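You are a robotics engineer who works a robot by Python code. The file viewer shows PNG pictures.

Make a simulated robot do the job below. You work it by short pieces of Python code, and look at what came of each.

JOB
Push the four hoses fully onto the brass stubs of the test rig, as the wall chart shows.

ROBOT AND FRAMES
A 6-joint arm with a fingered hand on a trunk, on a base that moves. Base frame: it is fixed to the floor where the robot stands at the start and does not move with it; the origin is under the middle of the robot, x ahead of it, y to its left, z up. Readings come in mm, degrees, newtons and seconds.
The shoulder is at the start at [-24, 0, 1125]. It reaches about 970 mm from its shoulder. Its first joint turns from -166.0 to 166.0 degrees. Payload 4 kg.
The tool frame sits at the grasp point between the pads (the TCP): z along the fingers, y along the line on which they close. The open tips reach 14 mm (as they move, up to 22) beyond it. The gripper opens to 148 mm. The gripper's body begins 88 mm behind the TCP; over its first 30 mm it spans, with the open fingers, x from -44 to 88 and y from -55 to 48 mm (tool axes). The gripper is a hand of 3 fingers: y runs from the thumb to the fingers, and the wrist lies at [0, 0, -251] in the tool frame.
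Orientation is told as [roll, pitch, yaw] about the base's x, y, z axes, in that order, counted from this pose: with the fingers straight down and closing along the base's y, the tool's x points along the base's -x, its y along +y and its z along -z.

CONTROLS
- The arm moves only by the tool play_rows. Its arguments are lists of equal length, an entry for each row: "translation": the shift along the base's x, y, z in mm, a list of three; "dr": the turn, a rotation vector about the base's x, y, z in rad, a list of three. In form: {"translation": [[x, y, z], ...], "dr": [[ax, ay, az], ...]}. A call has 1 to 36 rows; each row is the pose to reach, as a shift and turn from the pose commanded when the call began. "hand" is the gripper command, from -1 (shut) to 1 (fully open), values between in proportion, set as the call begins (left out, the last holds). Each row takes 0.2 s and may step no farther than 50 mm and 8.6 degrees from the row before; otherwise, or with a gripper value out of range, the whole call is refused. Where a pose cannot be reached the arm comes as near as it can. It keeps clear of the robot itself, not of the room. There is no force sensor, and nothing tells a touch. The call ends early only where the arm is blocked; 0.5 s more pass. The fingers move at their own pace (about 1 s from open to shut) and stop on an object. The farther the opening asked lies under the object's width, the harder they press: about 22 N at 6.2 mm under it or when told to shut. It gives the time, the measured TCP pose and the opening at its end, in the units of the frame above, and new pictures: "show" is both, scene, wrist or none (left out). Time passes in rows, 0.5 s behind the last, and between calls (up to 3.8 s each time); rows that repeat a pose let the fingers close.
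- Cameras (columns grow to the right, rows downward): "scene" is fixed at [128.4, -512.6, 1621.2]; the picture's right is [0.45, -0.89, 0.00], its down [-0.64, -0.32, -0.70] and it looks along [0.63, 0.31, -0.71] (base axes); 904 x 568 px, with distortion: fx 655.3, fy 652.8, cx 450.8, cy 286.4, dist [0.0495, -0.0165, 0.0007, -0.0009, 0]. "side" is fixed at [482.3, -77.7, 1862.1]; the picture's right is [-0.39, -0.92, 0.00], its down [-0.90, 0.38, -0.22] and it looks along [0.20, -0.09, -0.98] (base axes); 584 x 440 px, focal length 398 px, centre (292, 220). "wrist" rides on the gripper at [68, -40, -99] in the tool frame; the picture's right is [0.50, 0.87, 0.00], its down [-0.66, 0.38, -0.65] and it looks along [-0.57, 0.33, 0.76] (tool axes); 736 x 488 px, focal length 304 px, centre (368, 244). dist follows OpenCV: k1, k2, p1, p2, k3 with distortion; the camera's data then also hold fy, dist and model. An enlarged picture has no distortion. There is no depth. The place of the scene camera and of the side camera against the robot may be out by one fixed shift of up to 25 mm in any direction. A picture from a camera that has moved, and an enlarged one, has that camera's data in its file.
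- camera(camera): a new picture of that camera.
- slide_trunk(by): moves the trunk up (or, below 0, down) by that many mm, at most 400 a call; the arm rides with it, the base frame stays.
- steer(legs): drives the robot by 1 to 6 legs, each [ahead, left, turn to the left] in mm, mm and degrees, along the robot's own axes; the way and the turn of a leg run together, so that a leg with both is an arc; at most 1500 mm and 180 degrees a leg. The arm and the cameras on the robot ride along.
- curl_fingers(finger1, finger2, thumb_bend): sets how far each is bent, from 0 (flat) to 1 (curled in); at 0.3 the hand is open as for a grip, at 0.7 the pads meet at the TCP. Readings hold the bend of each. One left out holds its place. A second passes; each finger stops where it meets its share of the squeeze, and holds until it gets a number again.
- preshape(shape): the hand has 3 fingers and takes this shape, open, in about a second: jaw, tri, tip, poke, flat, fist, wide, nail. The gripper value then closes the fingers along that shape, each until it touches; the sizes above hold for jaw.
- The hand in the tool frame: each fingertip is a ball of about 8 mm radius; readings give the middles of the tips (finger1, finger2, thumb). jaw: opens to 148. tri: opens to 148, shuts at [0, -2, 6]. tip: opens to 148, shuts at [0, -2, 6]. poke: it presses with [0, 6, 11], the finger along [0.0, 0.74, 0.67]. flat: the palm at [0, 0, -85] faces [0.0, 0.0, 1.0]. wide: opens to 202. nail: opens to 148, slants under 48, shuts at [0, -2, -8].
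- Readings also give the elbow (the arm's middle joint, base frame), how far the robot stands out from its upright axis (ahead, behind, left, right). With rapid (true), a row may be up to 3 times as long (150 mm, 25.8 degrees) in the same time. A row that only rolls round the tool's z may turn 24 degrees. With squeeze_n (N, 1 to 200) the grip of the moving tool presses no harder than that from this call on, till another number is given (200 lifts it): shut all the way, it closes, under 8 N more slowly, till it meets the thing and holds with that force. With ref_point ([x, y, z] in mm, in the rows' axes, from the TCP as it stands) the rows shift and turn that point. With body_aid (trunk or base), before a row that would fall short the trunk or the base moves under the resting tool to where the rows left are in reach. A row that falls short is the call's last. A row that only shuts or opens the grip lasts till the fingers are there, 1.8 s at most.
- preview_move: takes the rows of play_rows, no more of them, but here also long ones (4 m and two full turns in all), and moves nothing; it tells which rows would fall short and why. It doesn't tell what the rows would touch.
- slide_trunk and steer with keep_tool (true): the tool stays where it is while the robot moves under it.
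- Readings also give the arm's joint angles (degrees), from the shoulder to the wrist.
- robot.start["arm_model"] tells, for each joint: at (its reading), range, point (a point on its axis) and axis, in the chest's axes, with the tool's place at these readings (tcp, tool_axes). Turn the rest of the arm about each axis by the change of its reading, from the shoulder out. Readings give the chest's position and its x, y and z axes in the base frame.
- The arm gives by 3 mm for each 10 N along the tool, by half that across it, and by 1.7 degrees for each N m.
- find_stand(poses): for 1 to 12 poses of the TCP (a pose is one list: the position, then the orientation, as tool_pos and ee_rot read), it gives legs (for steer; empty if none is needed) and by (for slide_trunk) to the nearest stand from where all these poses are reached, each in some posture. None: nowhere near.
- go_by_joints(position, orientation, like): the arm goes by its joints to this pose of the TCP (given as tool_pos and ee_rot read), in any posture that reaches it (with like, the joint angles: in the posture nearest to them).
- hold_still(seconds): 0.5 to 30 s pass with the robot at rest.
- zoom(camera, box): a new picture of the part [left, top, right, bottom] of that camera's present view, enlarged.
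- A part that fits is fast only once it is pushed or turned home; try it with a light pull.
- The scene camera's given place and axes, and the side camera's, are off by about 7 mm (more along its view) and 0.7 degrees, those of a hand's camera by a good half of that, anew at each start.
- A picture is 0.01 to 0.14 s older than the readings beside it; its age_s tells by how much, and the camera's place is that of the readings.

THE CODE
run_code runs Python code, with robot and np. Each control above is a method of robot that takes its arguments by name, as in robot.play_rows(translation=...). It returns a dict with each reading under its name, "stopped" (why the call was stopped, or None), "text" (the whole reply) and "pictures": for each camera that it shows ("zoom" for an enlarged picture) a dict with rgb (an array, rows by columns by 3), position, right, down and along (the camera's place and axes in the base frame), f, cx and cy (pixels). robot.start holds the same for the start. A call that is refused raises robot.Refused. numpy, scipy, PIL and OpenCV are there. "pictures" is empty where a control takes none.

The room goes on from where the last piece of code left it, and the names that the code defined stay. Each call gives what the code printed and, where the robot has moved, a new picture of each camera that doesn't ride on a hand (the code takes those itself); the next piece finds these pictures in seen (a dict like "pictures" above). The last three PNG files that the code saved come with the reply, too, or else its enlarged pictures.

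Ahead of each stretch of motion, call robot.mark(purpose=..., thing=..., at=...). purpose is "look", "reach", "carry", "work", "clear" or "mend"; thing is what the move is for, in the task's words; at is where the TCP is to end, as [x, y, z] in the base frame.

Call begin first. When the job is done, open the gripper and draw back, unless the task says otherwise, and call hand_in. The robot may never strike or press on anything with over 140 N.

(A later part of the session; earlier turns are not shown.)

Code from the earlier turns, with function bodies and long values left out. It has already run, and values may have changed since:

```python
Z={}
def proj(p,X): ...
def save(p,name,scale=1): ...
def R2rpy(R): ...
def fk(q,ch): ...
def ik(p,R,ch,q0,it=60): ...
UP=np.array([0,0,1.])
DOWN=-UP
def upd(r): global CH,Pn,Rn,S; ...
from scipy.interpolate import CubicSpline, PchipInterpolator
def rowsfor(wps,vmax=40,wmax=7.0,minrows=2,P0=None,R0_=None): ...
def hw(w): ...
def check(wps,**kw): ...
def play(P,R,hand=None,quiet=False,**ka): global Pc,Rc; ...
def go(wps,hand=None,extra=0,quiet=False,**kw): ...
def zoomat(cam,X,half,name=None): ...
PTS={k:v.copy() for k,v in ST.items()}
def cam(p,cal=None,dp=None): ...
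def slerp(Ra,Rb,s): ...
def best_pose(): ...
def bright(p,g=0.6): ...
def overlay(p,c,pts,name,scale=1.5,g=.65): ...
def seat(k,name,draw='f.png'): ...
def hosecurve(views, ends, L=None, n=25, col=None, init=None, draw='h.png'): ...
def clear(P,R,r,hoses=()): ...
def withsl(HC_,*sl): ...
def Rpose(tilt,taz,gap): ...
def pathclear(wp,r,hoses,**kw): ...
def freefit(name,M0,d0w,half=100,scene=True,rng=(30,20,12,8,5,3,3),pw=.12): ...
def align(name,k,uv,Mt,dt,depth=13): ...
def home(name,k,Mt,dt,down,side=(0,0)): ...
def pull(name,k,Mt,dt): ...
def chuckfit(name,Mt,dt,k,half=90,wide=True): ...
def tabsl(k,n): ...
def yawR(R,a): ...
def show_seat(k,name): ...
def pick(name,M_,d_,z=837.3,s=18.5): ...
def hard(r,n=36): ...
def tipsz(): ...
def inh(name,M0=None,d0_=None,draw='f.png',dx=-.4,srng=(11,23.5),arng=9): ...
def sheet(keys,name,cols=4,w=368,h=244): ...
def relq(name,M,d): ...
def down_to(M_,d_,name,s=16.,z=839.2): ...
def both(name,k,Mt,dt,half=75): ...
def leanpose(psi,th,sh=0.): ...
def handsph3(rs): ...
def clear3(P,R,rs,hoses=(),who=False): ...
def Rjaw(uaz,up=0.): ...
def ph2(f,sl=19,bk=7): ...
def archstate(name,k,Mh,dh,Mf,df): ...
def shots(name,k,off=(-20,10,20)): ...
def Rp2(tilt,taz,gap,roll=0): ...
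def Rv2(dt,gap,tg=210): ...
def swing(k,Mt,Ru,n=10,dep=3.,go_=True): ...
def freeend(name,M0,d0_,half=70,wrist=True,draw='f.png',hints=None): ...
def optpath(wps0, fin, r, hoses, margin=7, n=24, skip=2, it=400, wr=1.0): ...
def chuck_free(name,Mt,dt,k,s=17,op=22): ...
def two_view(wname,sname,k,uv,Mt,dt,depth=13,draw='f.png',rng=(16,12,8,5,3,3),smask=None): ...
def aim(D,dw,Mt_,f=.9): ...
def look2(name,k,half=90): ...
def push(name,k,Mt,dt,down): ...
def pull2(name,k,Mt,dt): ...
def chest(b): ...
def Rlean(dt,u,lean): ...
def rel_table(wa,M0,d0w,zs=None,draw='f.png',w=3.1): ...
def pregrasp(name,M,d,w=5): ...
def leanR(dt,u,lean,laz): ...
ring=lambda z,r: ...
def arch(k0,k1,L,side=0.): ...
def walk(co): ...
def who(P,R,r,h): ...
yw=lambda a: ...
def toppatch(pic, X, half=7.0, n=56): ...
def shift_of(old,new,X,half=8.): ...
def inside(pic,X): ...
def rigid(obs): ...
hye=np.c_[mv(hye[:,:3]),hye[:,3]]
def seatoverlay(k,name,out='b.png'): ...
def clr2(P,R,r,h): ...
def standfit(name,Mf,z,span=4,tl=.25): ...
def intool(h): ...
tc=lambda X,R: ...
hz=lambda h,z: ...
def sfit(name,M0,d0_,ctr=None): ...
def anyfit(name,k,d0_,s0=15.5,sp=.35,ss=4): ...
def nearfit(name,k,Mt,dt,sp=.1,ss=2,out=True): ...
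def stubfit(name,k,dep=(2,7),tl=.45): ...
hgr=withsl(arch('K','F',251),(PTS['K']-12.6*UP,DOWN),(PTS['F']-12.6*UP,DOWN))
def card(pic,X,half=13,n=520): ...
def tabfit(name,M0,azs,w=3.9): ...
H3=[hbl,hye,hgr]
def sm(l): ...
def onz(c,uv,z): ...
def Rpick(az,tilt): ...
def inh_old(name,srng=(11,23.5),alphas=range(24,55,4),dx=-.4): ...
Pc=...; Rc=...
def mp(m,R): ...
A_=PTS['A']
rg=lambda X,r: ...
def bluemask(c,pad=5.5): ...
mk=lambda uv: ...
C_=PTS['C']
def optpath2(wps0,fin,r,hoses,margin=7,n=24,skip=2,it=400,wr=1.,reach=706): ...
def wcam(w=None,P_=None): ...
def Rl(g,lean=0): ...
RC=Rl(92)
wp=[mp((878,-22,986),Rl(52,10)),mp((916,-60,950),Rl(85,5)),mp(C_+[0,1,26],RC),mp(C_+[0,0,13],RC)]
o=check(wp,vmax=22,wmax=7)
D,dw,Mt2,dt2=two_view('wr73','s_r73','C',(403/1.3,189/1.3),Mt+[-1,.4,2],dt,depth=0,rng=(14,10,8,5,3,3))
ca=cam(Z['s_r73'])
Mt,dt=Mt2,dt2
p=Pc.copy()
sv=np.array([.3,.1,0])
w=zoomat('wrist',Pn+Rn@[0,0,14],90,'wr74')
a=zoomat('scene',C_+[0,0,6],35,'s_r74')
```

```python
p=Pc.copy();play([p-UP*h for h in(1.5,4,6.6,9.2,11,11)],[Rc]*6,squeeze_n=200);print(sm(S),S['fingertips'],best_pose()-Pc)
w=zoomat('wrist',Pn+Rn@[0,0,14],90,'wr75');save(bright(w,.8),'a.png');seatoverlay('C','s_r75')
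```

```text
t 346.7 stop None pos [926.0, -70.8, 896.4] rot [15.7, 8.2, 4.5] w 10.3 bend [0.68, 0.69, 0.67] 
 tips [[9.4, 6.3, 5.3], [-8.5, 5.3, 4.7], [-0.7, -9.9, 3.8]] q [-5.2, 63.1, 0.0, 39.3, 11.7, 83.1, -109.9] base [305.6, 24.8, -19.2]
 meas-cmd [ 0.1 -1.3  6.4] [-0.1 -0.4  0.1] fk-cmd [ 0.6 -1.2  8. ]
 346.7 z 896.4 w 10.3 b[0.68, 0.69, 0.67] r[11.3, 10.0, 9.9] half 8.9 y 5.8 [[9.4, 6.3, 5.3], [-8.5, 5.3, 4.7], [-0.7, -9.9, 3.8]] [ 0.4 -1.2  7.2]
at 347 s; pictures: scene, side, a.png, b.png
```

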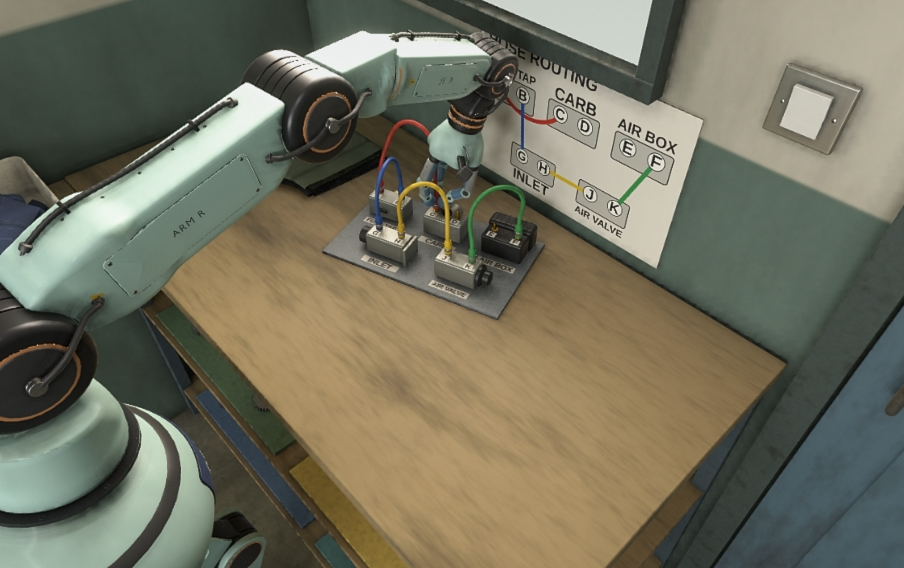

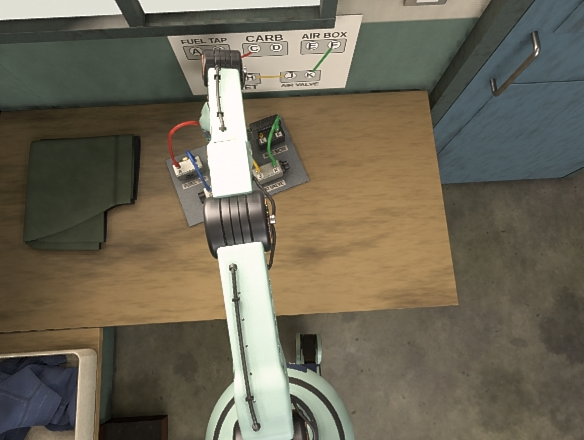

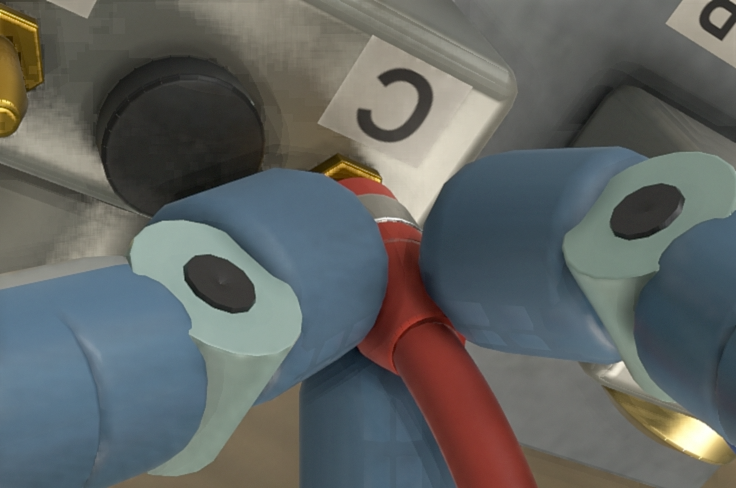

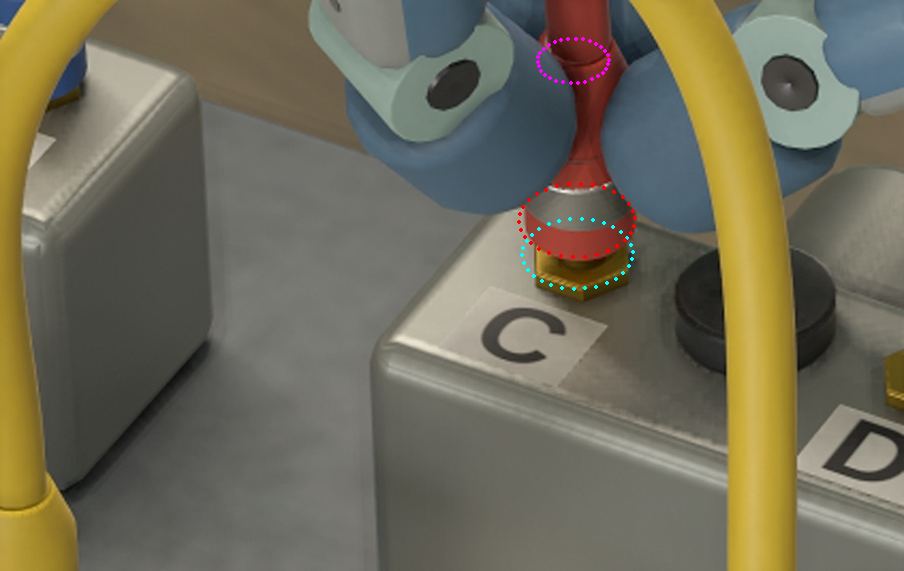

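```python
p=Pc.copy();play([p+[0,.4,0]-UP*h for h in(2.5,5,7.5,9.5,9.5)],[Rc]*5);print(sm(S),S['fingertips'],best_pose()-Pc)
w=zoomat('wrist',Pn+Rn@[0,0,14],90,'wr76');save(bright(w,.8),'a.png');seatoverlay('C','s_r76')
```

```text
t 347.7 stop None pos [926.3, -70.7, 891.5] rot [15.6, 7.9, 4.5] w 10.5 bend [0.68, 0.69, 0.67] 
 tips [[10.0, 7.4, 4.7], [-8.5, 5.3, 4.7], [-0.3, -8.5, 3.9]] q [-5.2, 63.7, 0.0, 39.0, 11.7, 82.6, -109.9] base [305.6, 24.8, -19.2]
 meas-cmd [ 0.4 -1.6 11. ] [-0.1 -0.7  0.1] fk-cmd [ 0.6 -1.9 11.3]
 347.7 z 891.5 w 10.5 b[0.68, 0.69, 0.67] r[12.4, 10.0, 8.5] half 9.2 y 6.3 [[10.0, 7.4, 4.7], [-8.5, 5.3, 4.7], [-0.3, -8.5, 3.9]] [ 0.5 -1.8 11.1]
at 348 s; pictures: scene, side, a.png, b.png
```

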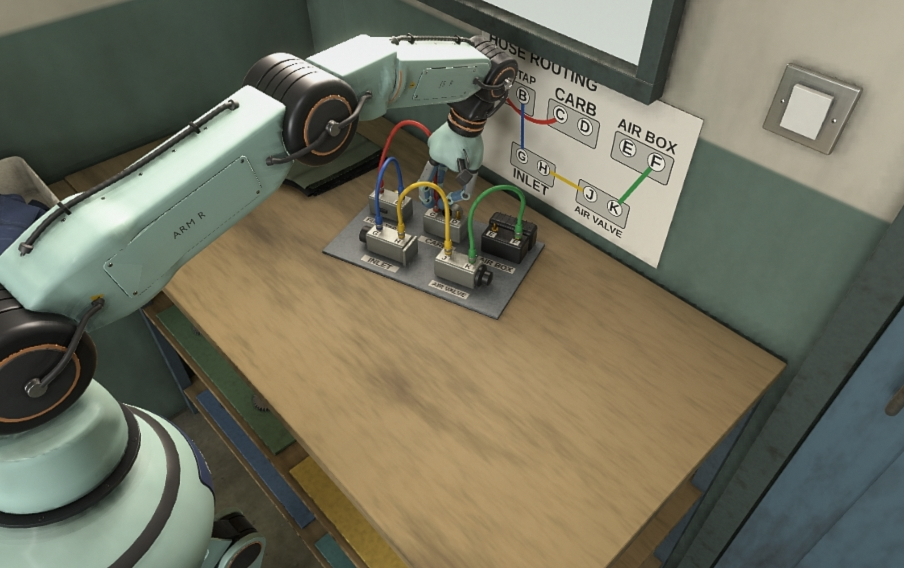

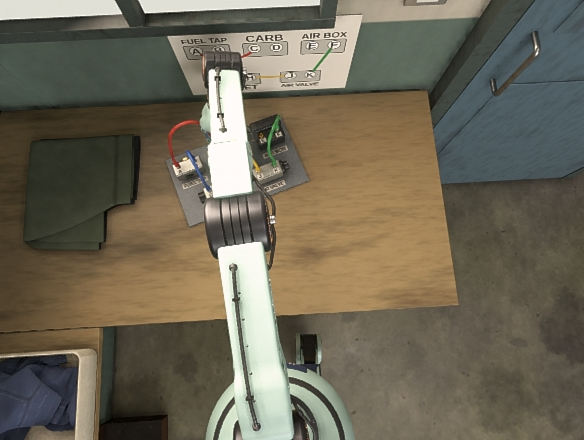

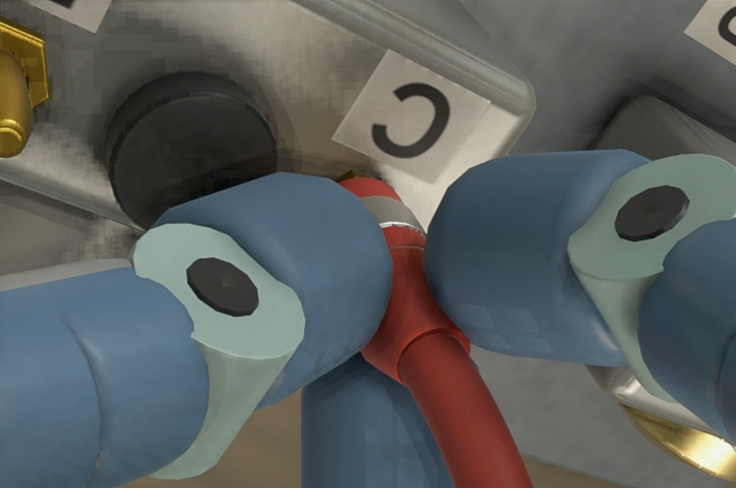

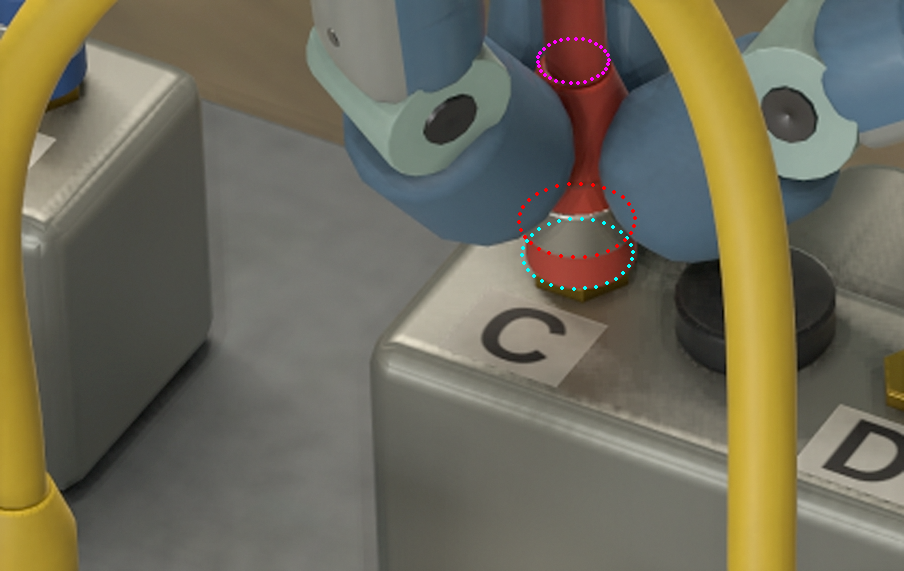

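```python
p=Pc.copy();play([p+UP*h for h in(4.5,9,12.2,14,14)],[Rc]*5);print(sm(S),best_pose()-Pc)
seatoverlay('C','s_r77')
X=np.array([915,-20,950.]);q=zoomat('scene',X,105,'s_r78');d=zoomat('side',X,85,'d_r78');save(q,'a.png');save(d,'c.png')
```

```text
t 348.8 stop None pos [926.6, -68.8, 893.3] rot [15.5, 8.5, 4.4] w 9.6 bend [0.68, 0.69, 0.67] 
 tips [[9.6, 6.6, 5.3], [-8.5, 5.3, 4.7], [0.4, -10.0, 3.4]] q [-5.3, 63.4, 0.0, 39.1, 11.5, 83.1, -109.7] base [305.6, 24.8, -19.2]
 meas-cmd [ 0.7  0.3 -1.2] [-0.3 -0.1  0. ] fk-cmd [ 0.9  0.1 -1.1]
 348.8 z 893.3 w  9.6 b[0.68, 0.69, 0.67] r[11.6, 10.0, 10.0] half 9.1 y 5.9 [ 0.8  0.2 -1.2]
at 349 s; pictures: scene, side, b.png, a.png, c.png
```

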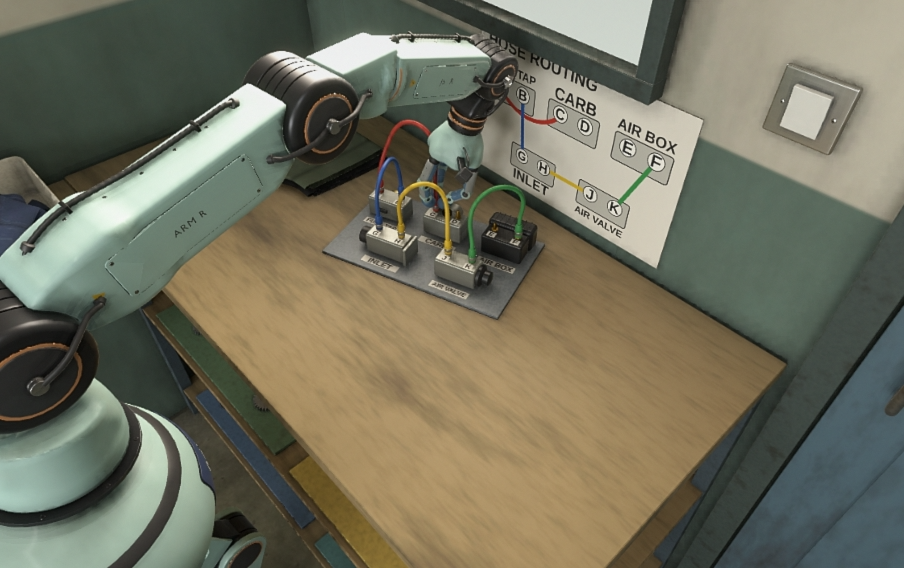

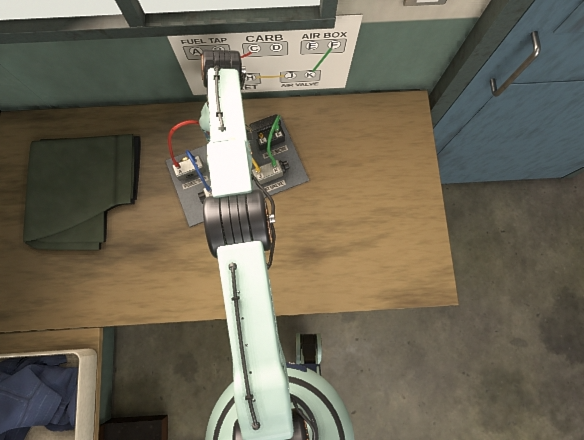

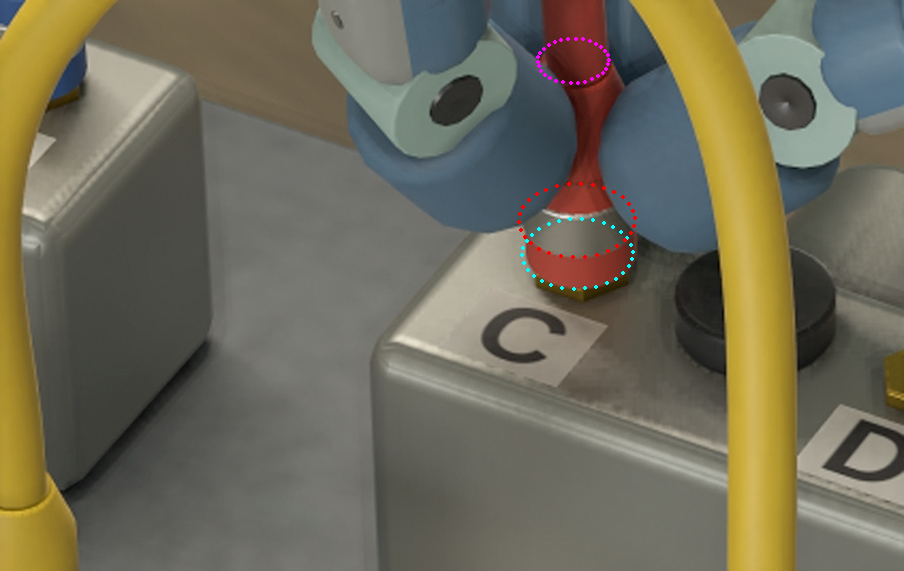

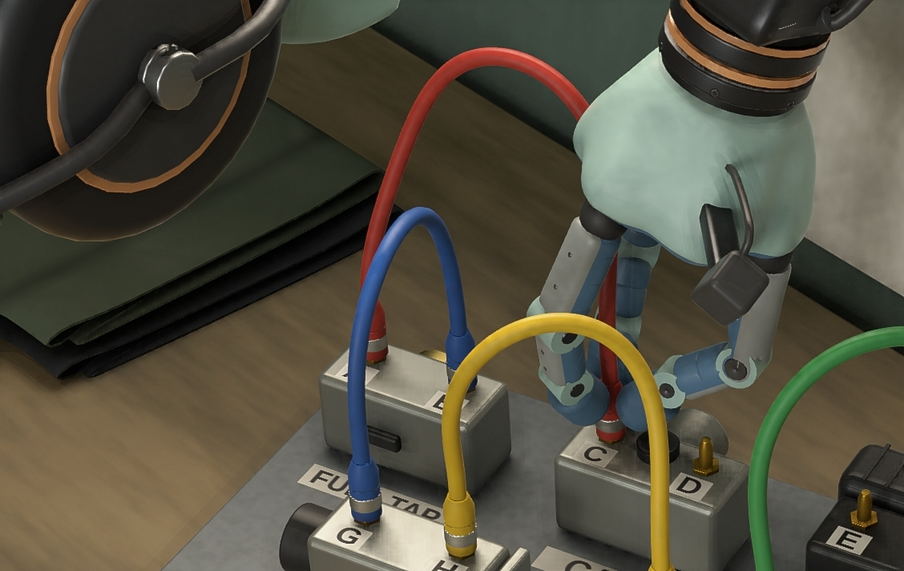

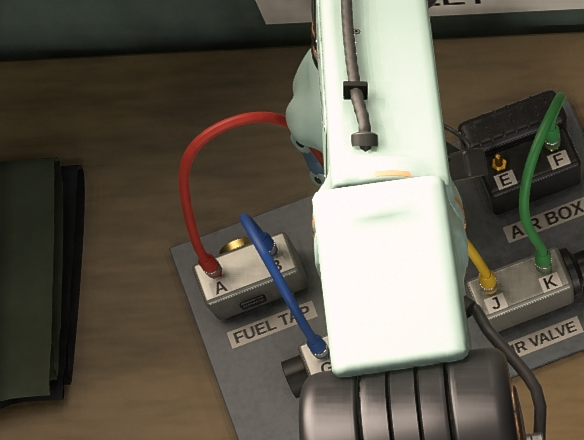

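```python
F_=PTS['F'];seat('F','s_F9',draw='f.png');seatoverlay('F','s_F10','b.png')
print(hgr.shape);print((hgr[::3,:3]-F_).round(0).tolist())
cq,cd=cam(q),cam(d)
tA=A_+14.4*UP;tC=C_+14.4*UP;init=arch('A','C',288)[[2,5,10,15,20,25,28]]
hre=hosecurve([(cq,[(370,280),(374,240),(388,190),(406,140),(430,92),(460,65),(495,56),(535,67),(570,97),(607,300),(608,340),(611,370)]),(cd,[(200,252),(190,220),(185,180),(196,148),(222,127),(255,118),(283,121)])],(tA,DOWN,tC,DOWN),L=288,init=init);print((hre[::2]-C_).round(0).tolist())
hre=withsl(PchipInterpolator(np.arange(len(hre)),hre)(np.linspace(0,len(hre)-1,60)),(A_-12.6*UP,DOWN),(C_-12.6*UP,DOWN))
X=np.array([880,-205,950.]);q2=zoomat('scene',X,80,'s_g80');overlay(q2,cam(q2),[(hgr[:,:3],'magenta')],'a.png',1,1)
```

```text
fit inliers 77/93 {}
F mouth-tip [  0.2  -0.4 -11.6] [0.024, -0.014, -1.0]
(38, 4)
[[-90.0, 44.0, 14.0], [-87.0, 42.0, 52.0], [-80.0, 39.0, 82.0], [-70.0, 34.0, 103.0], [-57.0, 28.0, 115.0], [-44.0, 21.0, 119.0], [-30.0, 15.0, 114.0], [-18.0, 9.0, 100.0], [-8.0, 4.0, 78.0], [-2.0, 1.0, 47.0], [-90.0, 44.0, -10.0], [-90.0, 44.0, 9.0], [0.0, 0.0, 4.0]]
len 289 cost 3.0
[[1.0, 115.0, 14.0], [4.0, 114.0, 31.0], [10.0, 110.0, 53.0], [16.0, 105.0, 75.0], [21.0, 98.0, 95.0], [25.0, 89.0, 112.0], [27.0, 78.0, 123.0], [28.0, 64.0, 130.0], [29.0, 50.0, 130.0], [30.0, 35.0, 124.0], [29.0, 24.0, 113.0], [27.0, 17.0, 99.0], [21.0, 13.0, 80.0], [13.0, 7.0, 56.0], [4.0, 2.0, 30.0]]
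at 349 s; pictures: f.png, b.png, a.png
```

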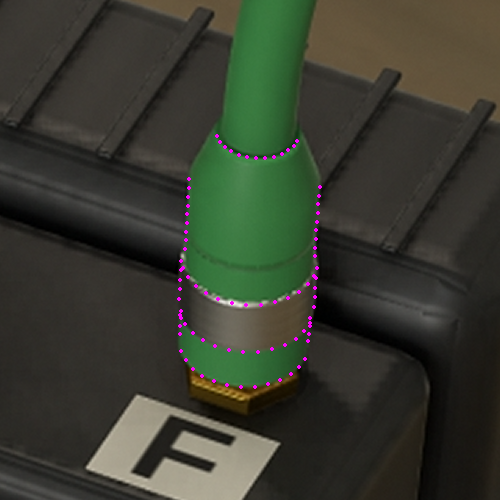

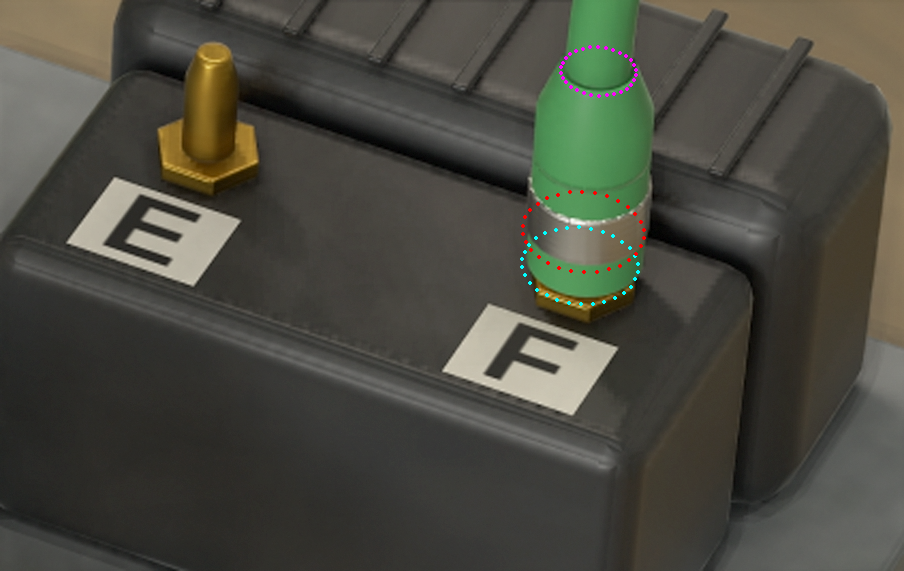

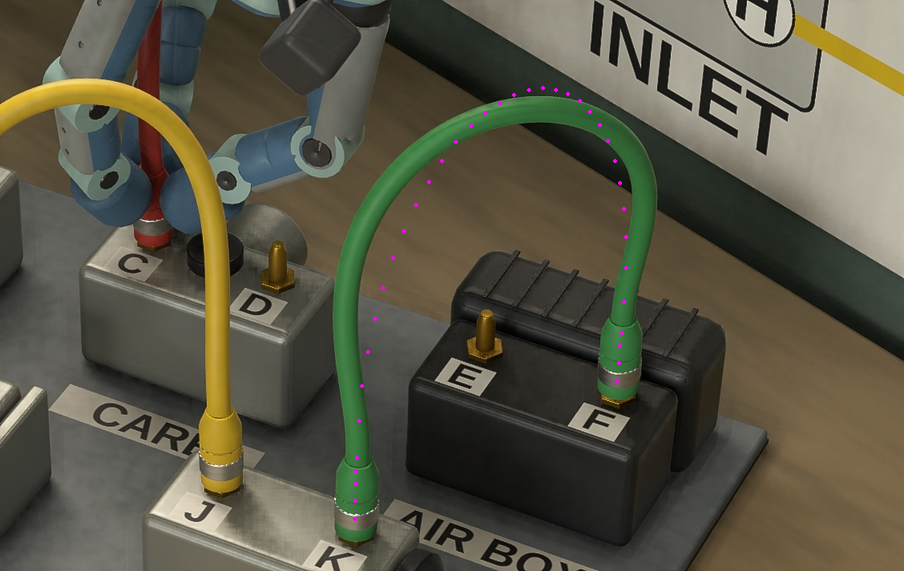

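```python
d2_=zoomat('side',X,60,'d_g80');save(d2_,'b.png')
```

```text
at 349 s; pictures: b.png
```

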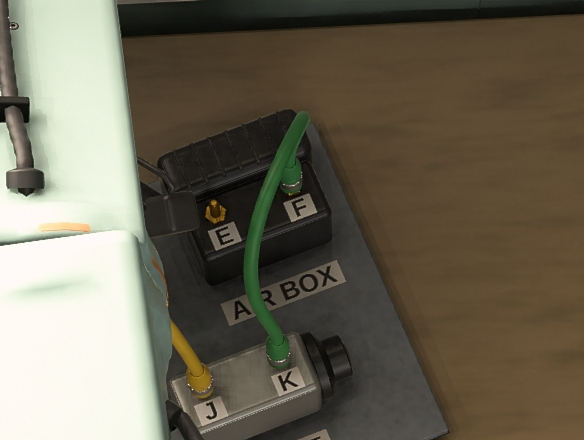

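```python
K_=PTS['K'];tK=K_+14.4*UP;tF=F_+15.5*UP;init=arch('K','F',255)[[2,5,10,15,20,25,28]]
hg_=hosecurve([(cam(q2),[(356,430),(349,370),(346,300),(357,240),(390,180),(440,138),(495,115),(545,108),(595,118),(630,152),(644,200),(637,255),(625,300)]),(cam(d2_),[(272,326),(257,300),(251,272),(254,238),(264,200),(279,165),(293,135),(303,117),(297,145)])],(tK,DOWN,tF,DOWN),L=None,init=init);print((hg_[::2]-F_).round(0).tolist())
hgr=withsl(PchipInterpolator(np.arange(len(hg_)),hg_)(np.linspace(0,len(hg_)-1,60)),(K_-12.6*UP,DOWN),(F_-11.6*UP,DOWN))
sh=fk(np.array(S['joint angles']),CH)[2][1];res=[]
for tilt in range(0,28,3):
    for taz in range(0,360,15):
        for gap in range(0,360,10):
            R=Rpose(tilt,taz,gap);P=tc(F_+(-11.6+21)*UP,R)
            if np.linalg.norm(P-251*R[:,2]-sh)>712: continue
            c=clr2(P,R,12,hgr[:-4]);c0=clear(P,R,18,[hye,hgr[:-4]])
            res.append((tilt,taz,gap,np.round(c,1).tolist(),np.round(c0,1).tolist()))
for lim in(6,9,12,15,18,21,24,27):
    b=sorted([x for x in res if x[0]==lim],key=lambda x:-min(x[3][0]+1,x[3][1],x[3][2],x[4][0]+2))[:4];print(lim,[x[1:] for x in b])
```

```text
len 259 cost 2.3
[[-90.0, 44.0, 14.0], [-89.0, 46.0, 33.0], [-86.0, 50.0, 60.0], [-80.0, 51.0, 83.0], [-72.0, 46.0, 99.0], [-64.0, 38.0, 108.0], [-56.0, 31.0, 113.0], [-49.0, 24.0, 115.0], [-44.0, 16.0, 116.0], [-40.0, 9.0, 116.0], [-34.0, 3.0, 111.0], [-22.0, -2.0, 97.0], [-9.0, -4.0, 78.0], [-2.0, -4.0, 54.0], [0.0, -1.0, 30.0]]
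6 [(30, 50, [3.6, 0.3, 2.9], [6.7, 64.9, 0.3]), (30, 80, [3.8, 0.3, 20.7], [6.3, 61.6, 0.3]), (30, 170, [3.6, 0.3, 69.3], [6.7, 65.1, 0.3]), (30, 200, [3.8, 0.3, 77.9], [6.3, 61.5, 0.3])]
9 [(45, 90, [3.4, 3.7, 22.8], [5.4, 63.0, 3.7]), (45, 60, [3.1, 3.6, 7.4], [6.2, 60.3, 3.6]), (45, 300, [3.1, 3.6, 85.9], [6.2, 60.3, 3.6]), (45, 180, [3.1, 3.5, 71.7], [6.2, 60.5, 3.5])]
12 [(60, 100, [3.0, 4.9, 24.1], [4.6, 65.0, 4.9]), (60, 220, [2.9, 5.1, 82.5], [4.7, 64.4, 5.1]), (60, 340, [2.9, 5.1, 64.5], [4.7, 44.7, 5.1]), (60, 90, [2.8, 3.7, 18.1], [4.9, 60.0, 3.7])]
15 [(60, 0, [3.2, 7.5, 46.9], [4.3, 22.7, 6.1]), (60, 120, [3.2, 7.2, 35.8], [4.5, 77.4, 5.4]), (60, 240, [3.2, 7.5, 89.7], [4.4, 76.7, 5.9]), (60, 110, [2.9, 7.9, 28.4], [3.8, 70.1, 7.4])]
18 [(60, 120, [3.0, 11.6, 33.1], [3.8, 76.0, 7.5]), (60, 240, [3.0, 11.9, 92.4], [3.6, 75.1, 7.5]), (60, 0, [2.9, 11.9, 52.1], [3.5, 23.2, 7.4]), (60, 10, [2.9, 9.6, 39.1], [4.9, 16.1, 4.3])]
21 [(75, 20, [2.9, 6.7, 28.0], [4.8, 1.7, 4.9]), (60, 120, [2.8, 16.0, 31.1], [3.1, 74.6, 7.3]), (60, 240, [2.8, 16.4, 95.2], [2.9, 73.4, 7.2]), (60, 0, [2.7, 16.5, 57.3], [2.7, 24.5, 7.1])]
24 [(75, 20, [2.7, 10.3, 32.8], [3.4, -2.2, 7.1]), (75, 260, [2.5, 10.1, 99.0], [2.8, 62.7, 6.9]), (75, 130, [2.4, 11.2, 30.7], [3.9, 62.8, 6.8]), (75, 140, [2.4, 10.0, 38.6], [2.6, 62.7, 6.5])]
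27 [(75, 20, [2.5, 14.4, 37.7], [1.8, -4.3, 6.9]), (75, 130, [2.2, 15.1, 29.1], [3.2, 60.6, 6.6]), (75, 250, [2.0, 16.0, 98.9], [2.9, 60.9, 6.3]), (75, 260, [2.2, 13.9, 101.8], [0.9, 60.3, 6.6])]
at 349 s; pictures: none, as the robot has not moved
```

```python
Rg=Rpose(14,60,110);Pg=tc(F_+(-11.6+20.5)*UP,Rg);print(Pg,np.round(clr2(Pg,Rg,20,hgr),1),ik(Pg,Rg,CH,S['joint angles']))
w0=[(np.array([926,-98,920.]),slerp(Rc,Rg,.15)),(np.array([932,-150,955.]),slerp(Rc,Rg,.65)),(np.array([938,-200,935.]),Rg)]
wp=optpath2(w0,[(Pg,Rg)],20,[hre,hye,hgr],margin=7,n=36,skip=2,reach=708)
print([(w_[0].round(0).tolist(),R2rpy(w_[1]).round(0).tolist()) for w_ in wp])
o=check(wp,vmax=18,wmax=5);pathclear(wp,20,[hre,hye,hgr],vmax=7,wmax=2.5)
```

```text
[ 925.  -224.8  896. ] [ 4.8  6.2 29.1] (array([  -1.9,   62.3,    0. ,   40.1,  -14.5,   73.8, -123.4]), np.float64(0.004662724636516206))
shoulder [ 283.9   34.3 1127.7] 703.6709348692748
cost 108.53408821172913 44.32618354085274
[([930.0, -98.0, 921.0], [12.0, 7.0, 6.0]), ([930.0, -149.0, 954.0], [-1.0, 8.0, 15.0]), ([937.0, -201.0, 936.0], [-10.0, 10.0, 21.0]), ([925.0, -225.0, 896.0], [-9.0, 11.0, 20.0])]
rows 13 min [  -5.    56.8   37.1  -14.8   73.8 -123.5    0. ] max [  -1.9   63.    41.1   11.2   84.7 -110.     0.2] end [  -1.9   62.3   40.1  -14.5   73.8 -123.4    0.1] maxstep [0.9 1.6 1.6 4.6 2.4 2.  0.2]
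[[  3   6   8  10  14  13  14  14  15  15  16  18  19  20  22  23  23  23  22  21  19  18  17  16  15  14  13  13  10   5   3]
 [  4   4   5   6   8  12  15  20  25  29  34  39  43  47  51  54  59  64  69  74  80  84  88  92  95  98 100 102 103 104 104]
 [ 20  25  31  37  35  32  28  26  25  24  25  25  27  28  31  33  37  41  46  51  55  58  61  64  66  67  68  69  70  70  70]
 [ 20  19  18  17  16  17  18  21  25  29  34  39  44  45  41  37  33  29  25  21  17  14  11   9   7   6   5   5   4   5   5]]
at 349 s; pictures: none, as the robot has not moved
```

```python
robot.mark(purpose='mend',thing='green hose on stub F',at=Pg.round(0).tolist())
P,R=rowsfor(wp,P0=Pc,R0_=Rc,vmax=15,wmax=4.5)
play(np.vstack([Pc,P,P[-1]]),np.concatenate([[Rc],R,R[-1:]]),hand=hw(23.5),squeeze_n=14);print(sm(S))
Mt,dt=freefit('g81',F_+[.2,-.4,-11.6],DOWN)
```

```text
t 353.1 stop None pos [923.5, -224.0, 897.1] rot [-9.2, 10.8, 20.0] w 23.1 bend [0.64, 0.64, 0.64] 
 tips [[16.7, 9.2, 5.9], [-16.7, 9.3, 6.7], [-0.1, -19.9, 5.7]] q [-2.1, 62.1, 0.0, 40.8, -14.8, 73.3, -123.2] base [305.6, 24.8, -19.2]
 meas-cmd [-1.5  0.8  1.1] [-0.2 -0.1  0.1] fk-cmd [-0.7  0.8 -0.5]
 353.1 z 897.1 w 23.1 b[0.64, 0.64, 0.64] r[19.1, 19.1, 19.9] half 16.7 y 9.2
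fit inliers 77/92 {}
tool M [-5.   3.  24.4] d [-0.2, 0.14, 0.97] world [ 924.5 -224.7  871.3] [0.02, -0.01, -1.0] at tips [-1.2  0.3  6. ] s 18.9
at 353 s; pictures: scene, side, f.png, a.png
```

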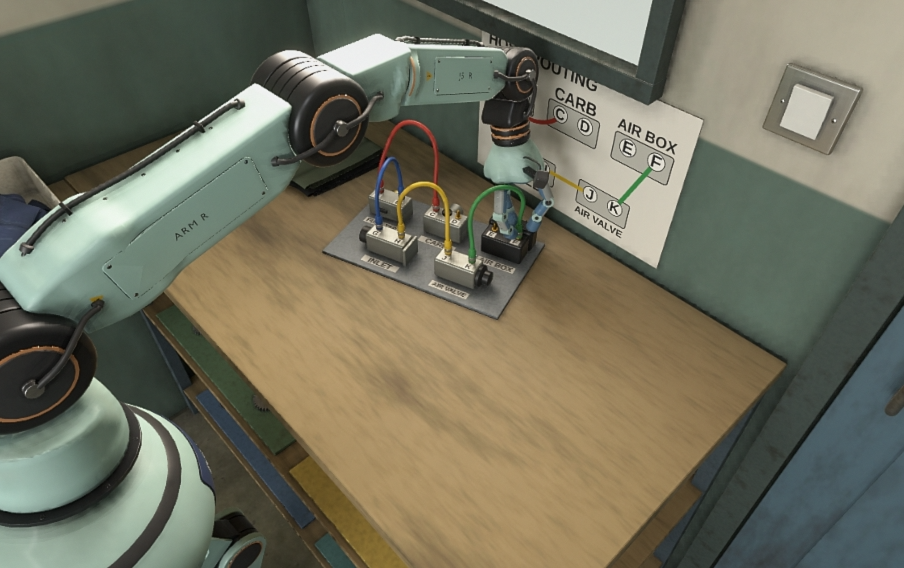

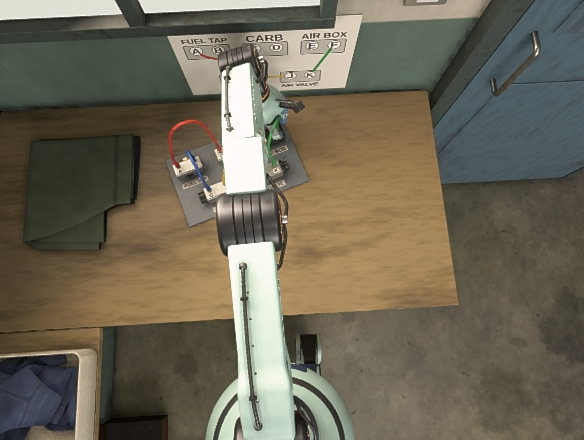

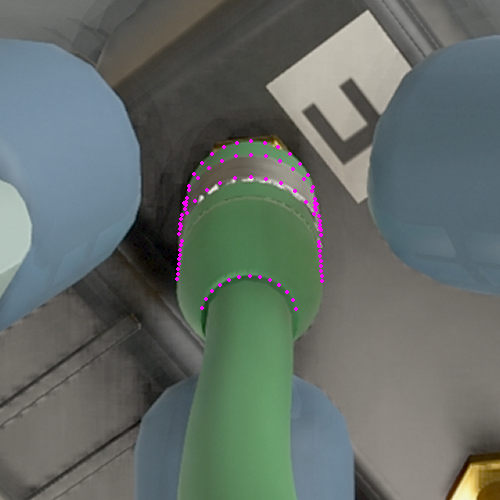

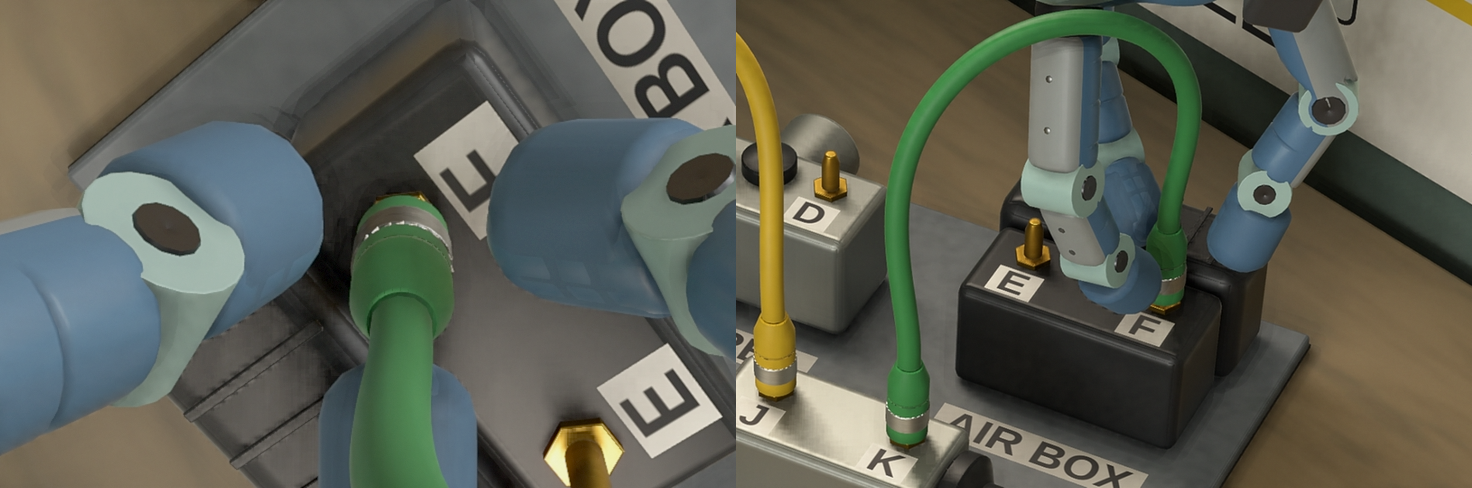

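```python
p=Pc+[1.2,.1,0]
play([p,p,p],[Rc]*3,hand=-1,squeeze_n=14);print(sm(S),S['fingertips'],best_pose()-Pc)
w=zoomat('wrist',Pn+Rn@[0,0,14],90,'wg82');save(bright(w,.8),'a.png');seatoverlay('F','s_g82')
```

```text
t 354.2 stop None pos [925.9, -225.7, 896.8] rot [-9.2, 10.8, 20.0] w 6.6 bend [0.67, 0.68, 0.68] 
 tips [[10.9, 5.5, 6.5], [-9.7, 6.5, 6.2], [-0.2, -12.7, 6.2]] q [-2.1, 62.4, 0.0, 40.0, -14.8, 73.7, -123.2] base [305.6, 24.8, -19.2]
 meas-cmd [-0.3 -1.   0.8] [-0.2 -0.1  0.1] fk-cmd [-0.3  0.   0.5]
 354.2 z 896.8 w  6.6 b[0.67, 0.68, 0.68] r[12.2, 11.7, 12.7] half 10.3 y 6.0 [[10.9, 5.5, 6.5], [-9.7, 6.5, 6.2], [-0.2, -12.7, 6.2]] [-0.3 -0.5  0.6]
at 354 s; pictures: scene, side, a.png, b.png
```

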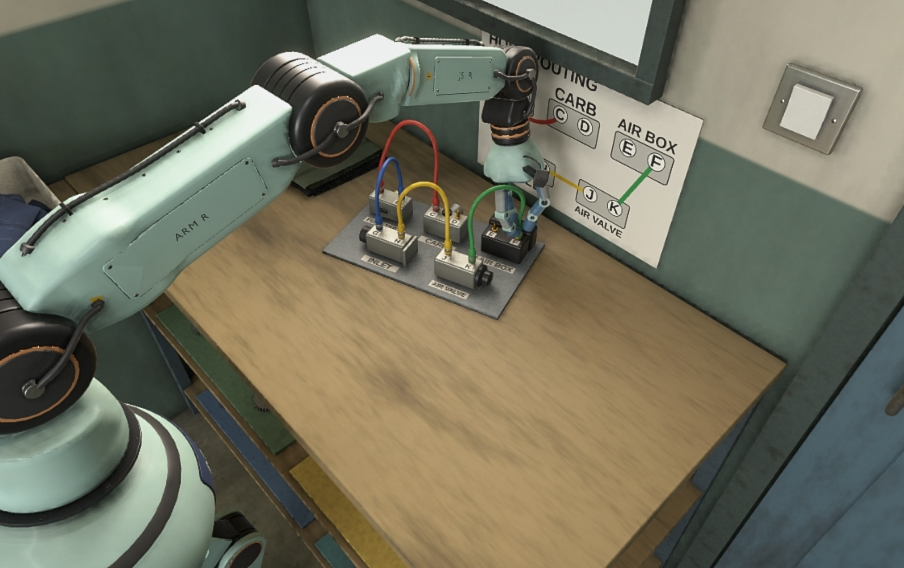

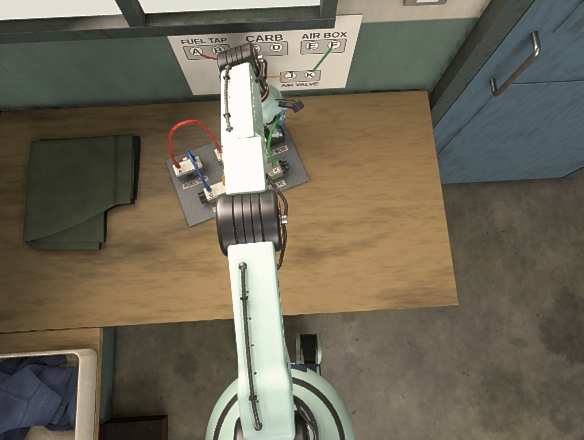

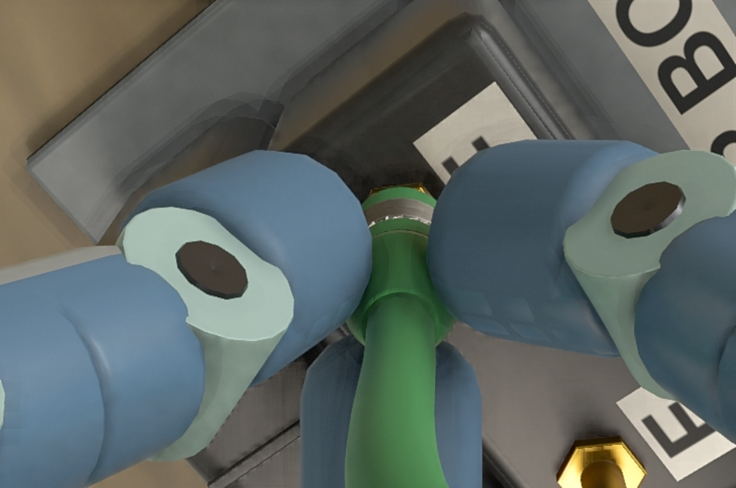

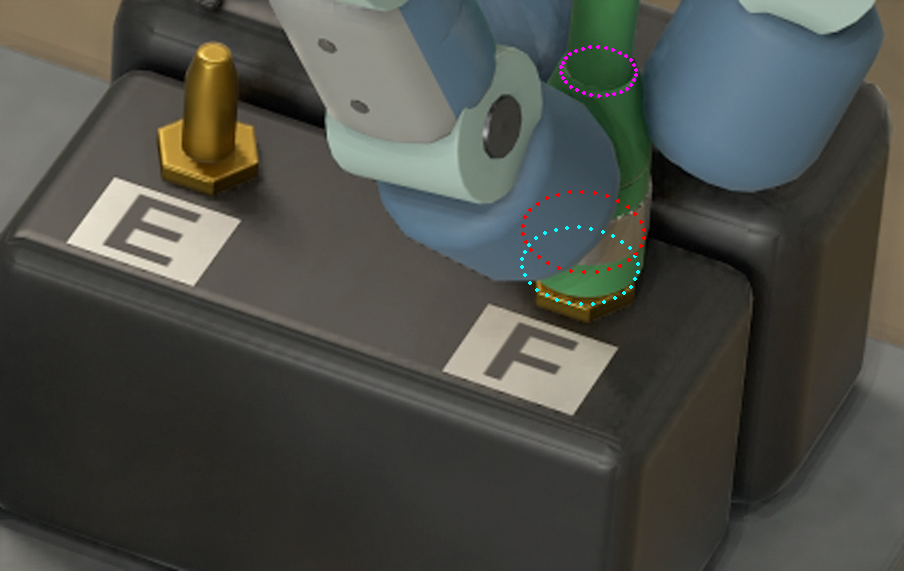

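```python
robot.mark(purpose='work',thing='green hose onto stub F',at=[926,-225,893])
p=Pc.copy();play([p-UP*h for h in(0,2.6,5.2,7.8,10.4,13,13)],[Rc]*7,squeeze_n=200);print(sm(S),S['fingertips'],best_pose()-Pc)
w=zoomat('wrist',Pn+Rn@[0,0,14],90,'wg83');save(bright(w,.8),'a.png');seatoverlay('F','s_g83')
```

```text
t 355.7 stop None pos [926.4, -224.1, 891.8] rot [-9.6, 10.6, 20.0] w 8.1 bend [0.68, 0.7, 0.68] 
 tips [[10.9, 5.5, 6.5], [-9.0, 4.7, 4.3], [-0.2, -9.6, 5.1]] q [-2.1, 62.9, 0.0, 40.0, -14.9, 73.0, -123.0] base [305.6, 24.8, -19.2]
 meas-cmd [0.2 0.6 8.8] [-0.5 -0.4  0.1] fk-cmd [-0.   0.4  8.5]
 355.7 z 891.8 w  8.1 b[0.68, 0.7, 0.68] r[12.2, 10.2, 9.6] half 9.9 y 5.1 [[10.9, 5.5, 6.5], [-9.0, 4.7, 4.3], [-0.2, -9.6, 5.1]] [0.1 0.5 8.6]
at 356 s; pictures: scene, side, a.png, b.png
```

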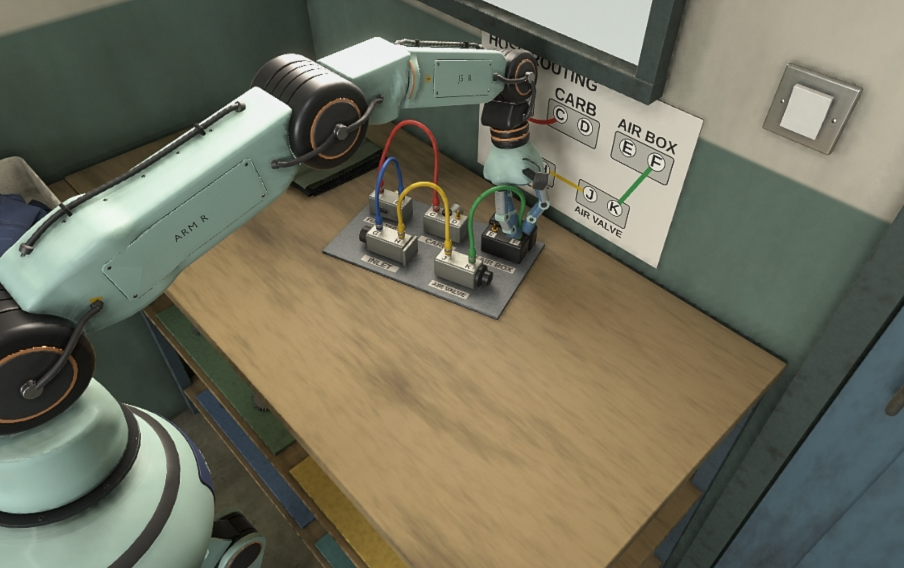

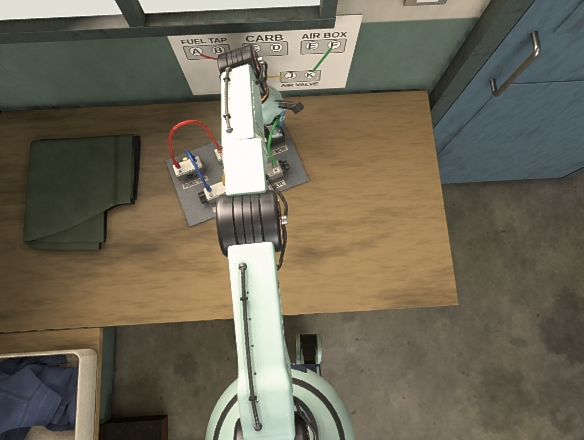

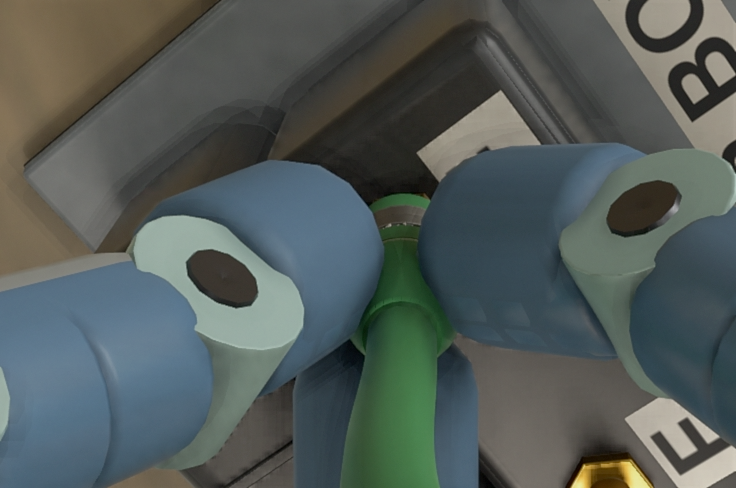

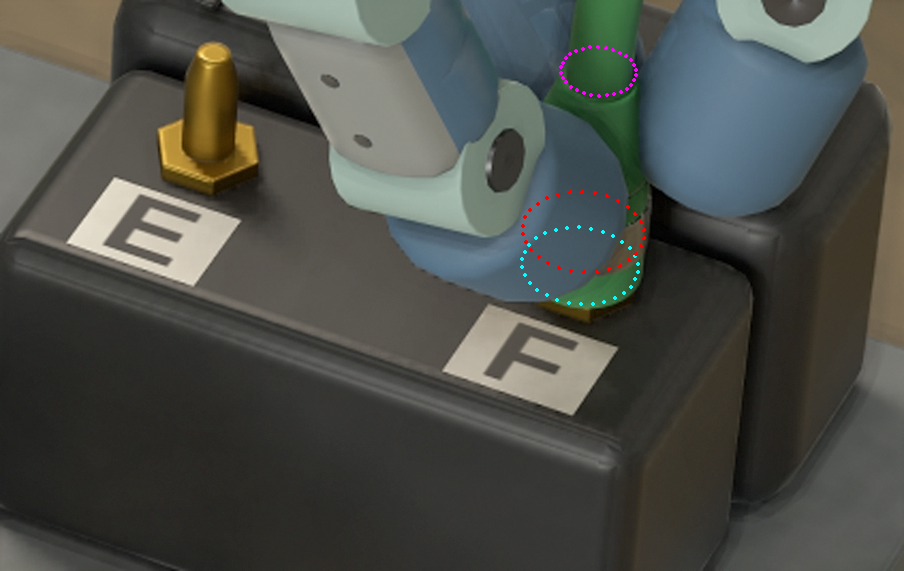

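```python
p=Pc.copy();play([p+UP*h for h in(4.5,8.5,11,12.2,12.2)],[Rc]*5);print(sm(S),best_pose()-Pc)
seatoverlay('F','s_g84')
Rend=Rpose(4,90,110);Pend=np.array([840,-130,1090.])
w0=[(np.array([937,-203,935.]),Rc),(np.array([936,-165,985.]),Rpose(10,60,110)),(np.array([905,-140,1050.]),Rend)]
wp=optpath2(w0,[(Pend,Rend)],24,[hre,hye,hgr],margin=9,n=36,skip=3,reach=708)
print([(w_[0].round(0).tolist(),R2rpy(w_[1]).round(0).tolist()) for w_ in wp])
o=check(wp,vmax=22,wmax=5);pathclear(wp,24,[hre,hye,hgr],vmax=8,wmax=2.5)
```

```text
t 357.1 stop None pos [925.6, -225.3, 895.3] rot [-9.3, 10.8, 20.1] w 7.5 bend [0.68, 0.69, 0.68] 
 tips [[10.4, 6.5, 5.4], [-9.0, 5.6, 5.1], [-0.2, -9.6, 5.1]] q [-2.0, 62.4, 0.0, 40.2, -14.8, 73.4, -123.3] base [305.6, 24.8, -19.2]
 meas-cmd [-0.6 -0.6  0.1] [-0.3 -0.1  0.2] fk-cmd [-0.1 -0.8  1.4]
 357.1 z 895.3 w  7.5 b[0.68, 0.69, 0.68] r[12.3, 10.6, 9.6] half 9.7 y 6.0 [-0.3 -0.7  0.7]
shoulder [ 284.2   34.2 1129.3] 703.329878729208
cost 28.61221148578581 26.53381654629107
[([937.0, -204.0, 935.0], [-9.0, 10.0, 20.0]), ([936.0, -165.0, 985.0], [-6.0, 8.0, 20.0]), ([905.0, -140.0, 1050.0], [-4.0, 1.0, 20.0]), ([840.0, -130.0, 1090.0], [-4.0, 1.0, 20.0])]
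rows 13 min [  -5.7   25.8   36.9  -14.4   69.2 -123.4    0. ] max [  -2.3   62.6   76.7   -4.4   79.7 -121.7    0.1] end [  -4.5   25.8   76.7   -4.8   69.2 -123.     0.1] maxstep [0.9 5.3 6.5 2.1 2.7 0.6 0.1]
[[  4   8  12  11  12  12  14  15  17  19  21  23  25  27  30  34  39  44  50  56  63  70  76  82  87  93 100 106 113 120 128 136 141 144]
 [103 101 100  98  95  93  89  86  82  78  74  70  68  67  66  66  66  67  68  70  72  76  79  83  87  91  96 101 107 113 119 126 130 133]
 [ 69  68  67  66  65  64  62  61  59  57  55  53  52  52  53  53  54  56  57  59  60  61  63  65  68  70  72  75  79  83  85  86  87  88]
 [  7   7   8   9   9  10  11  13  16  19  23  27  31  34  37  40  44  47  49  52  55  58  60  62  65  67  69  72  75  79  82  86  89  90]]
at 357 s; pictures: scene, side, b.png
```

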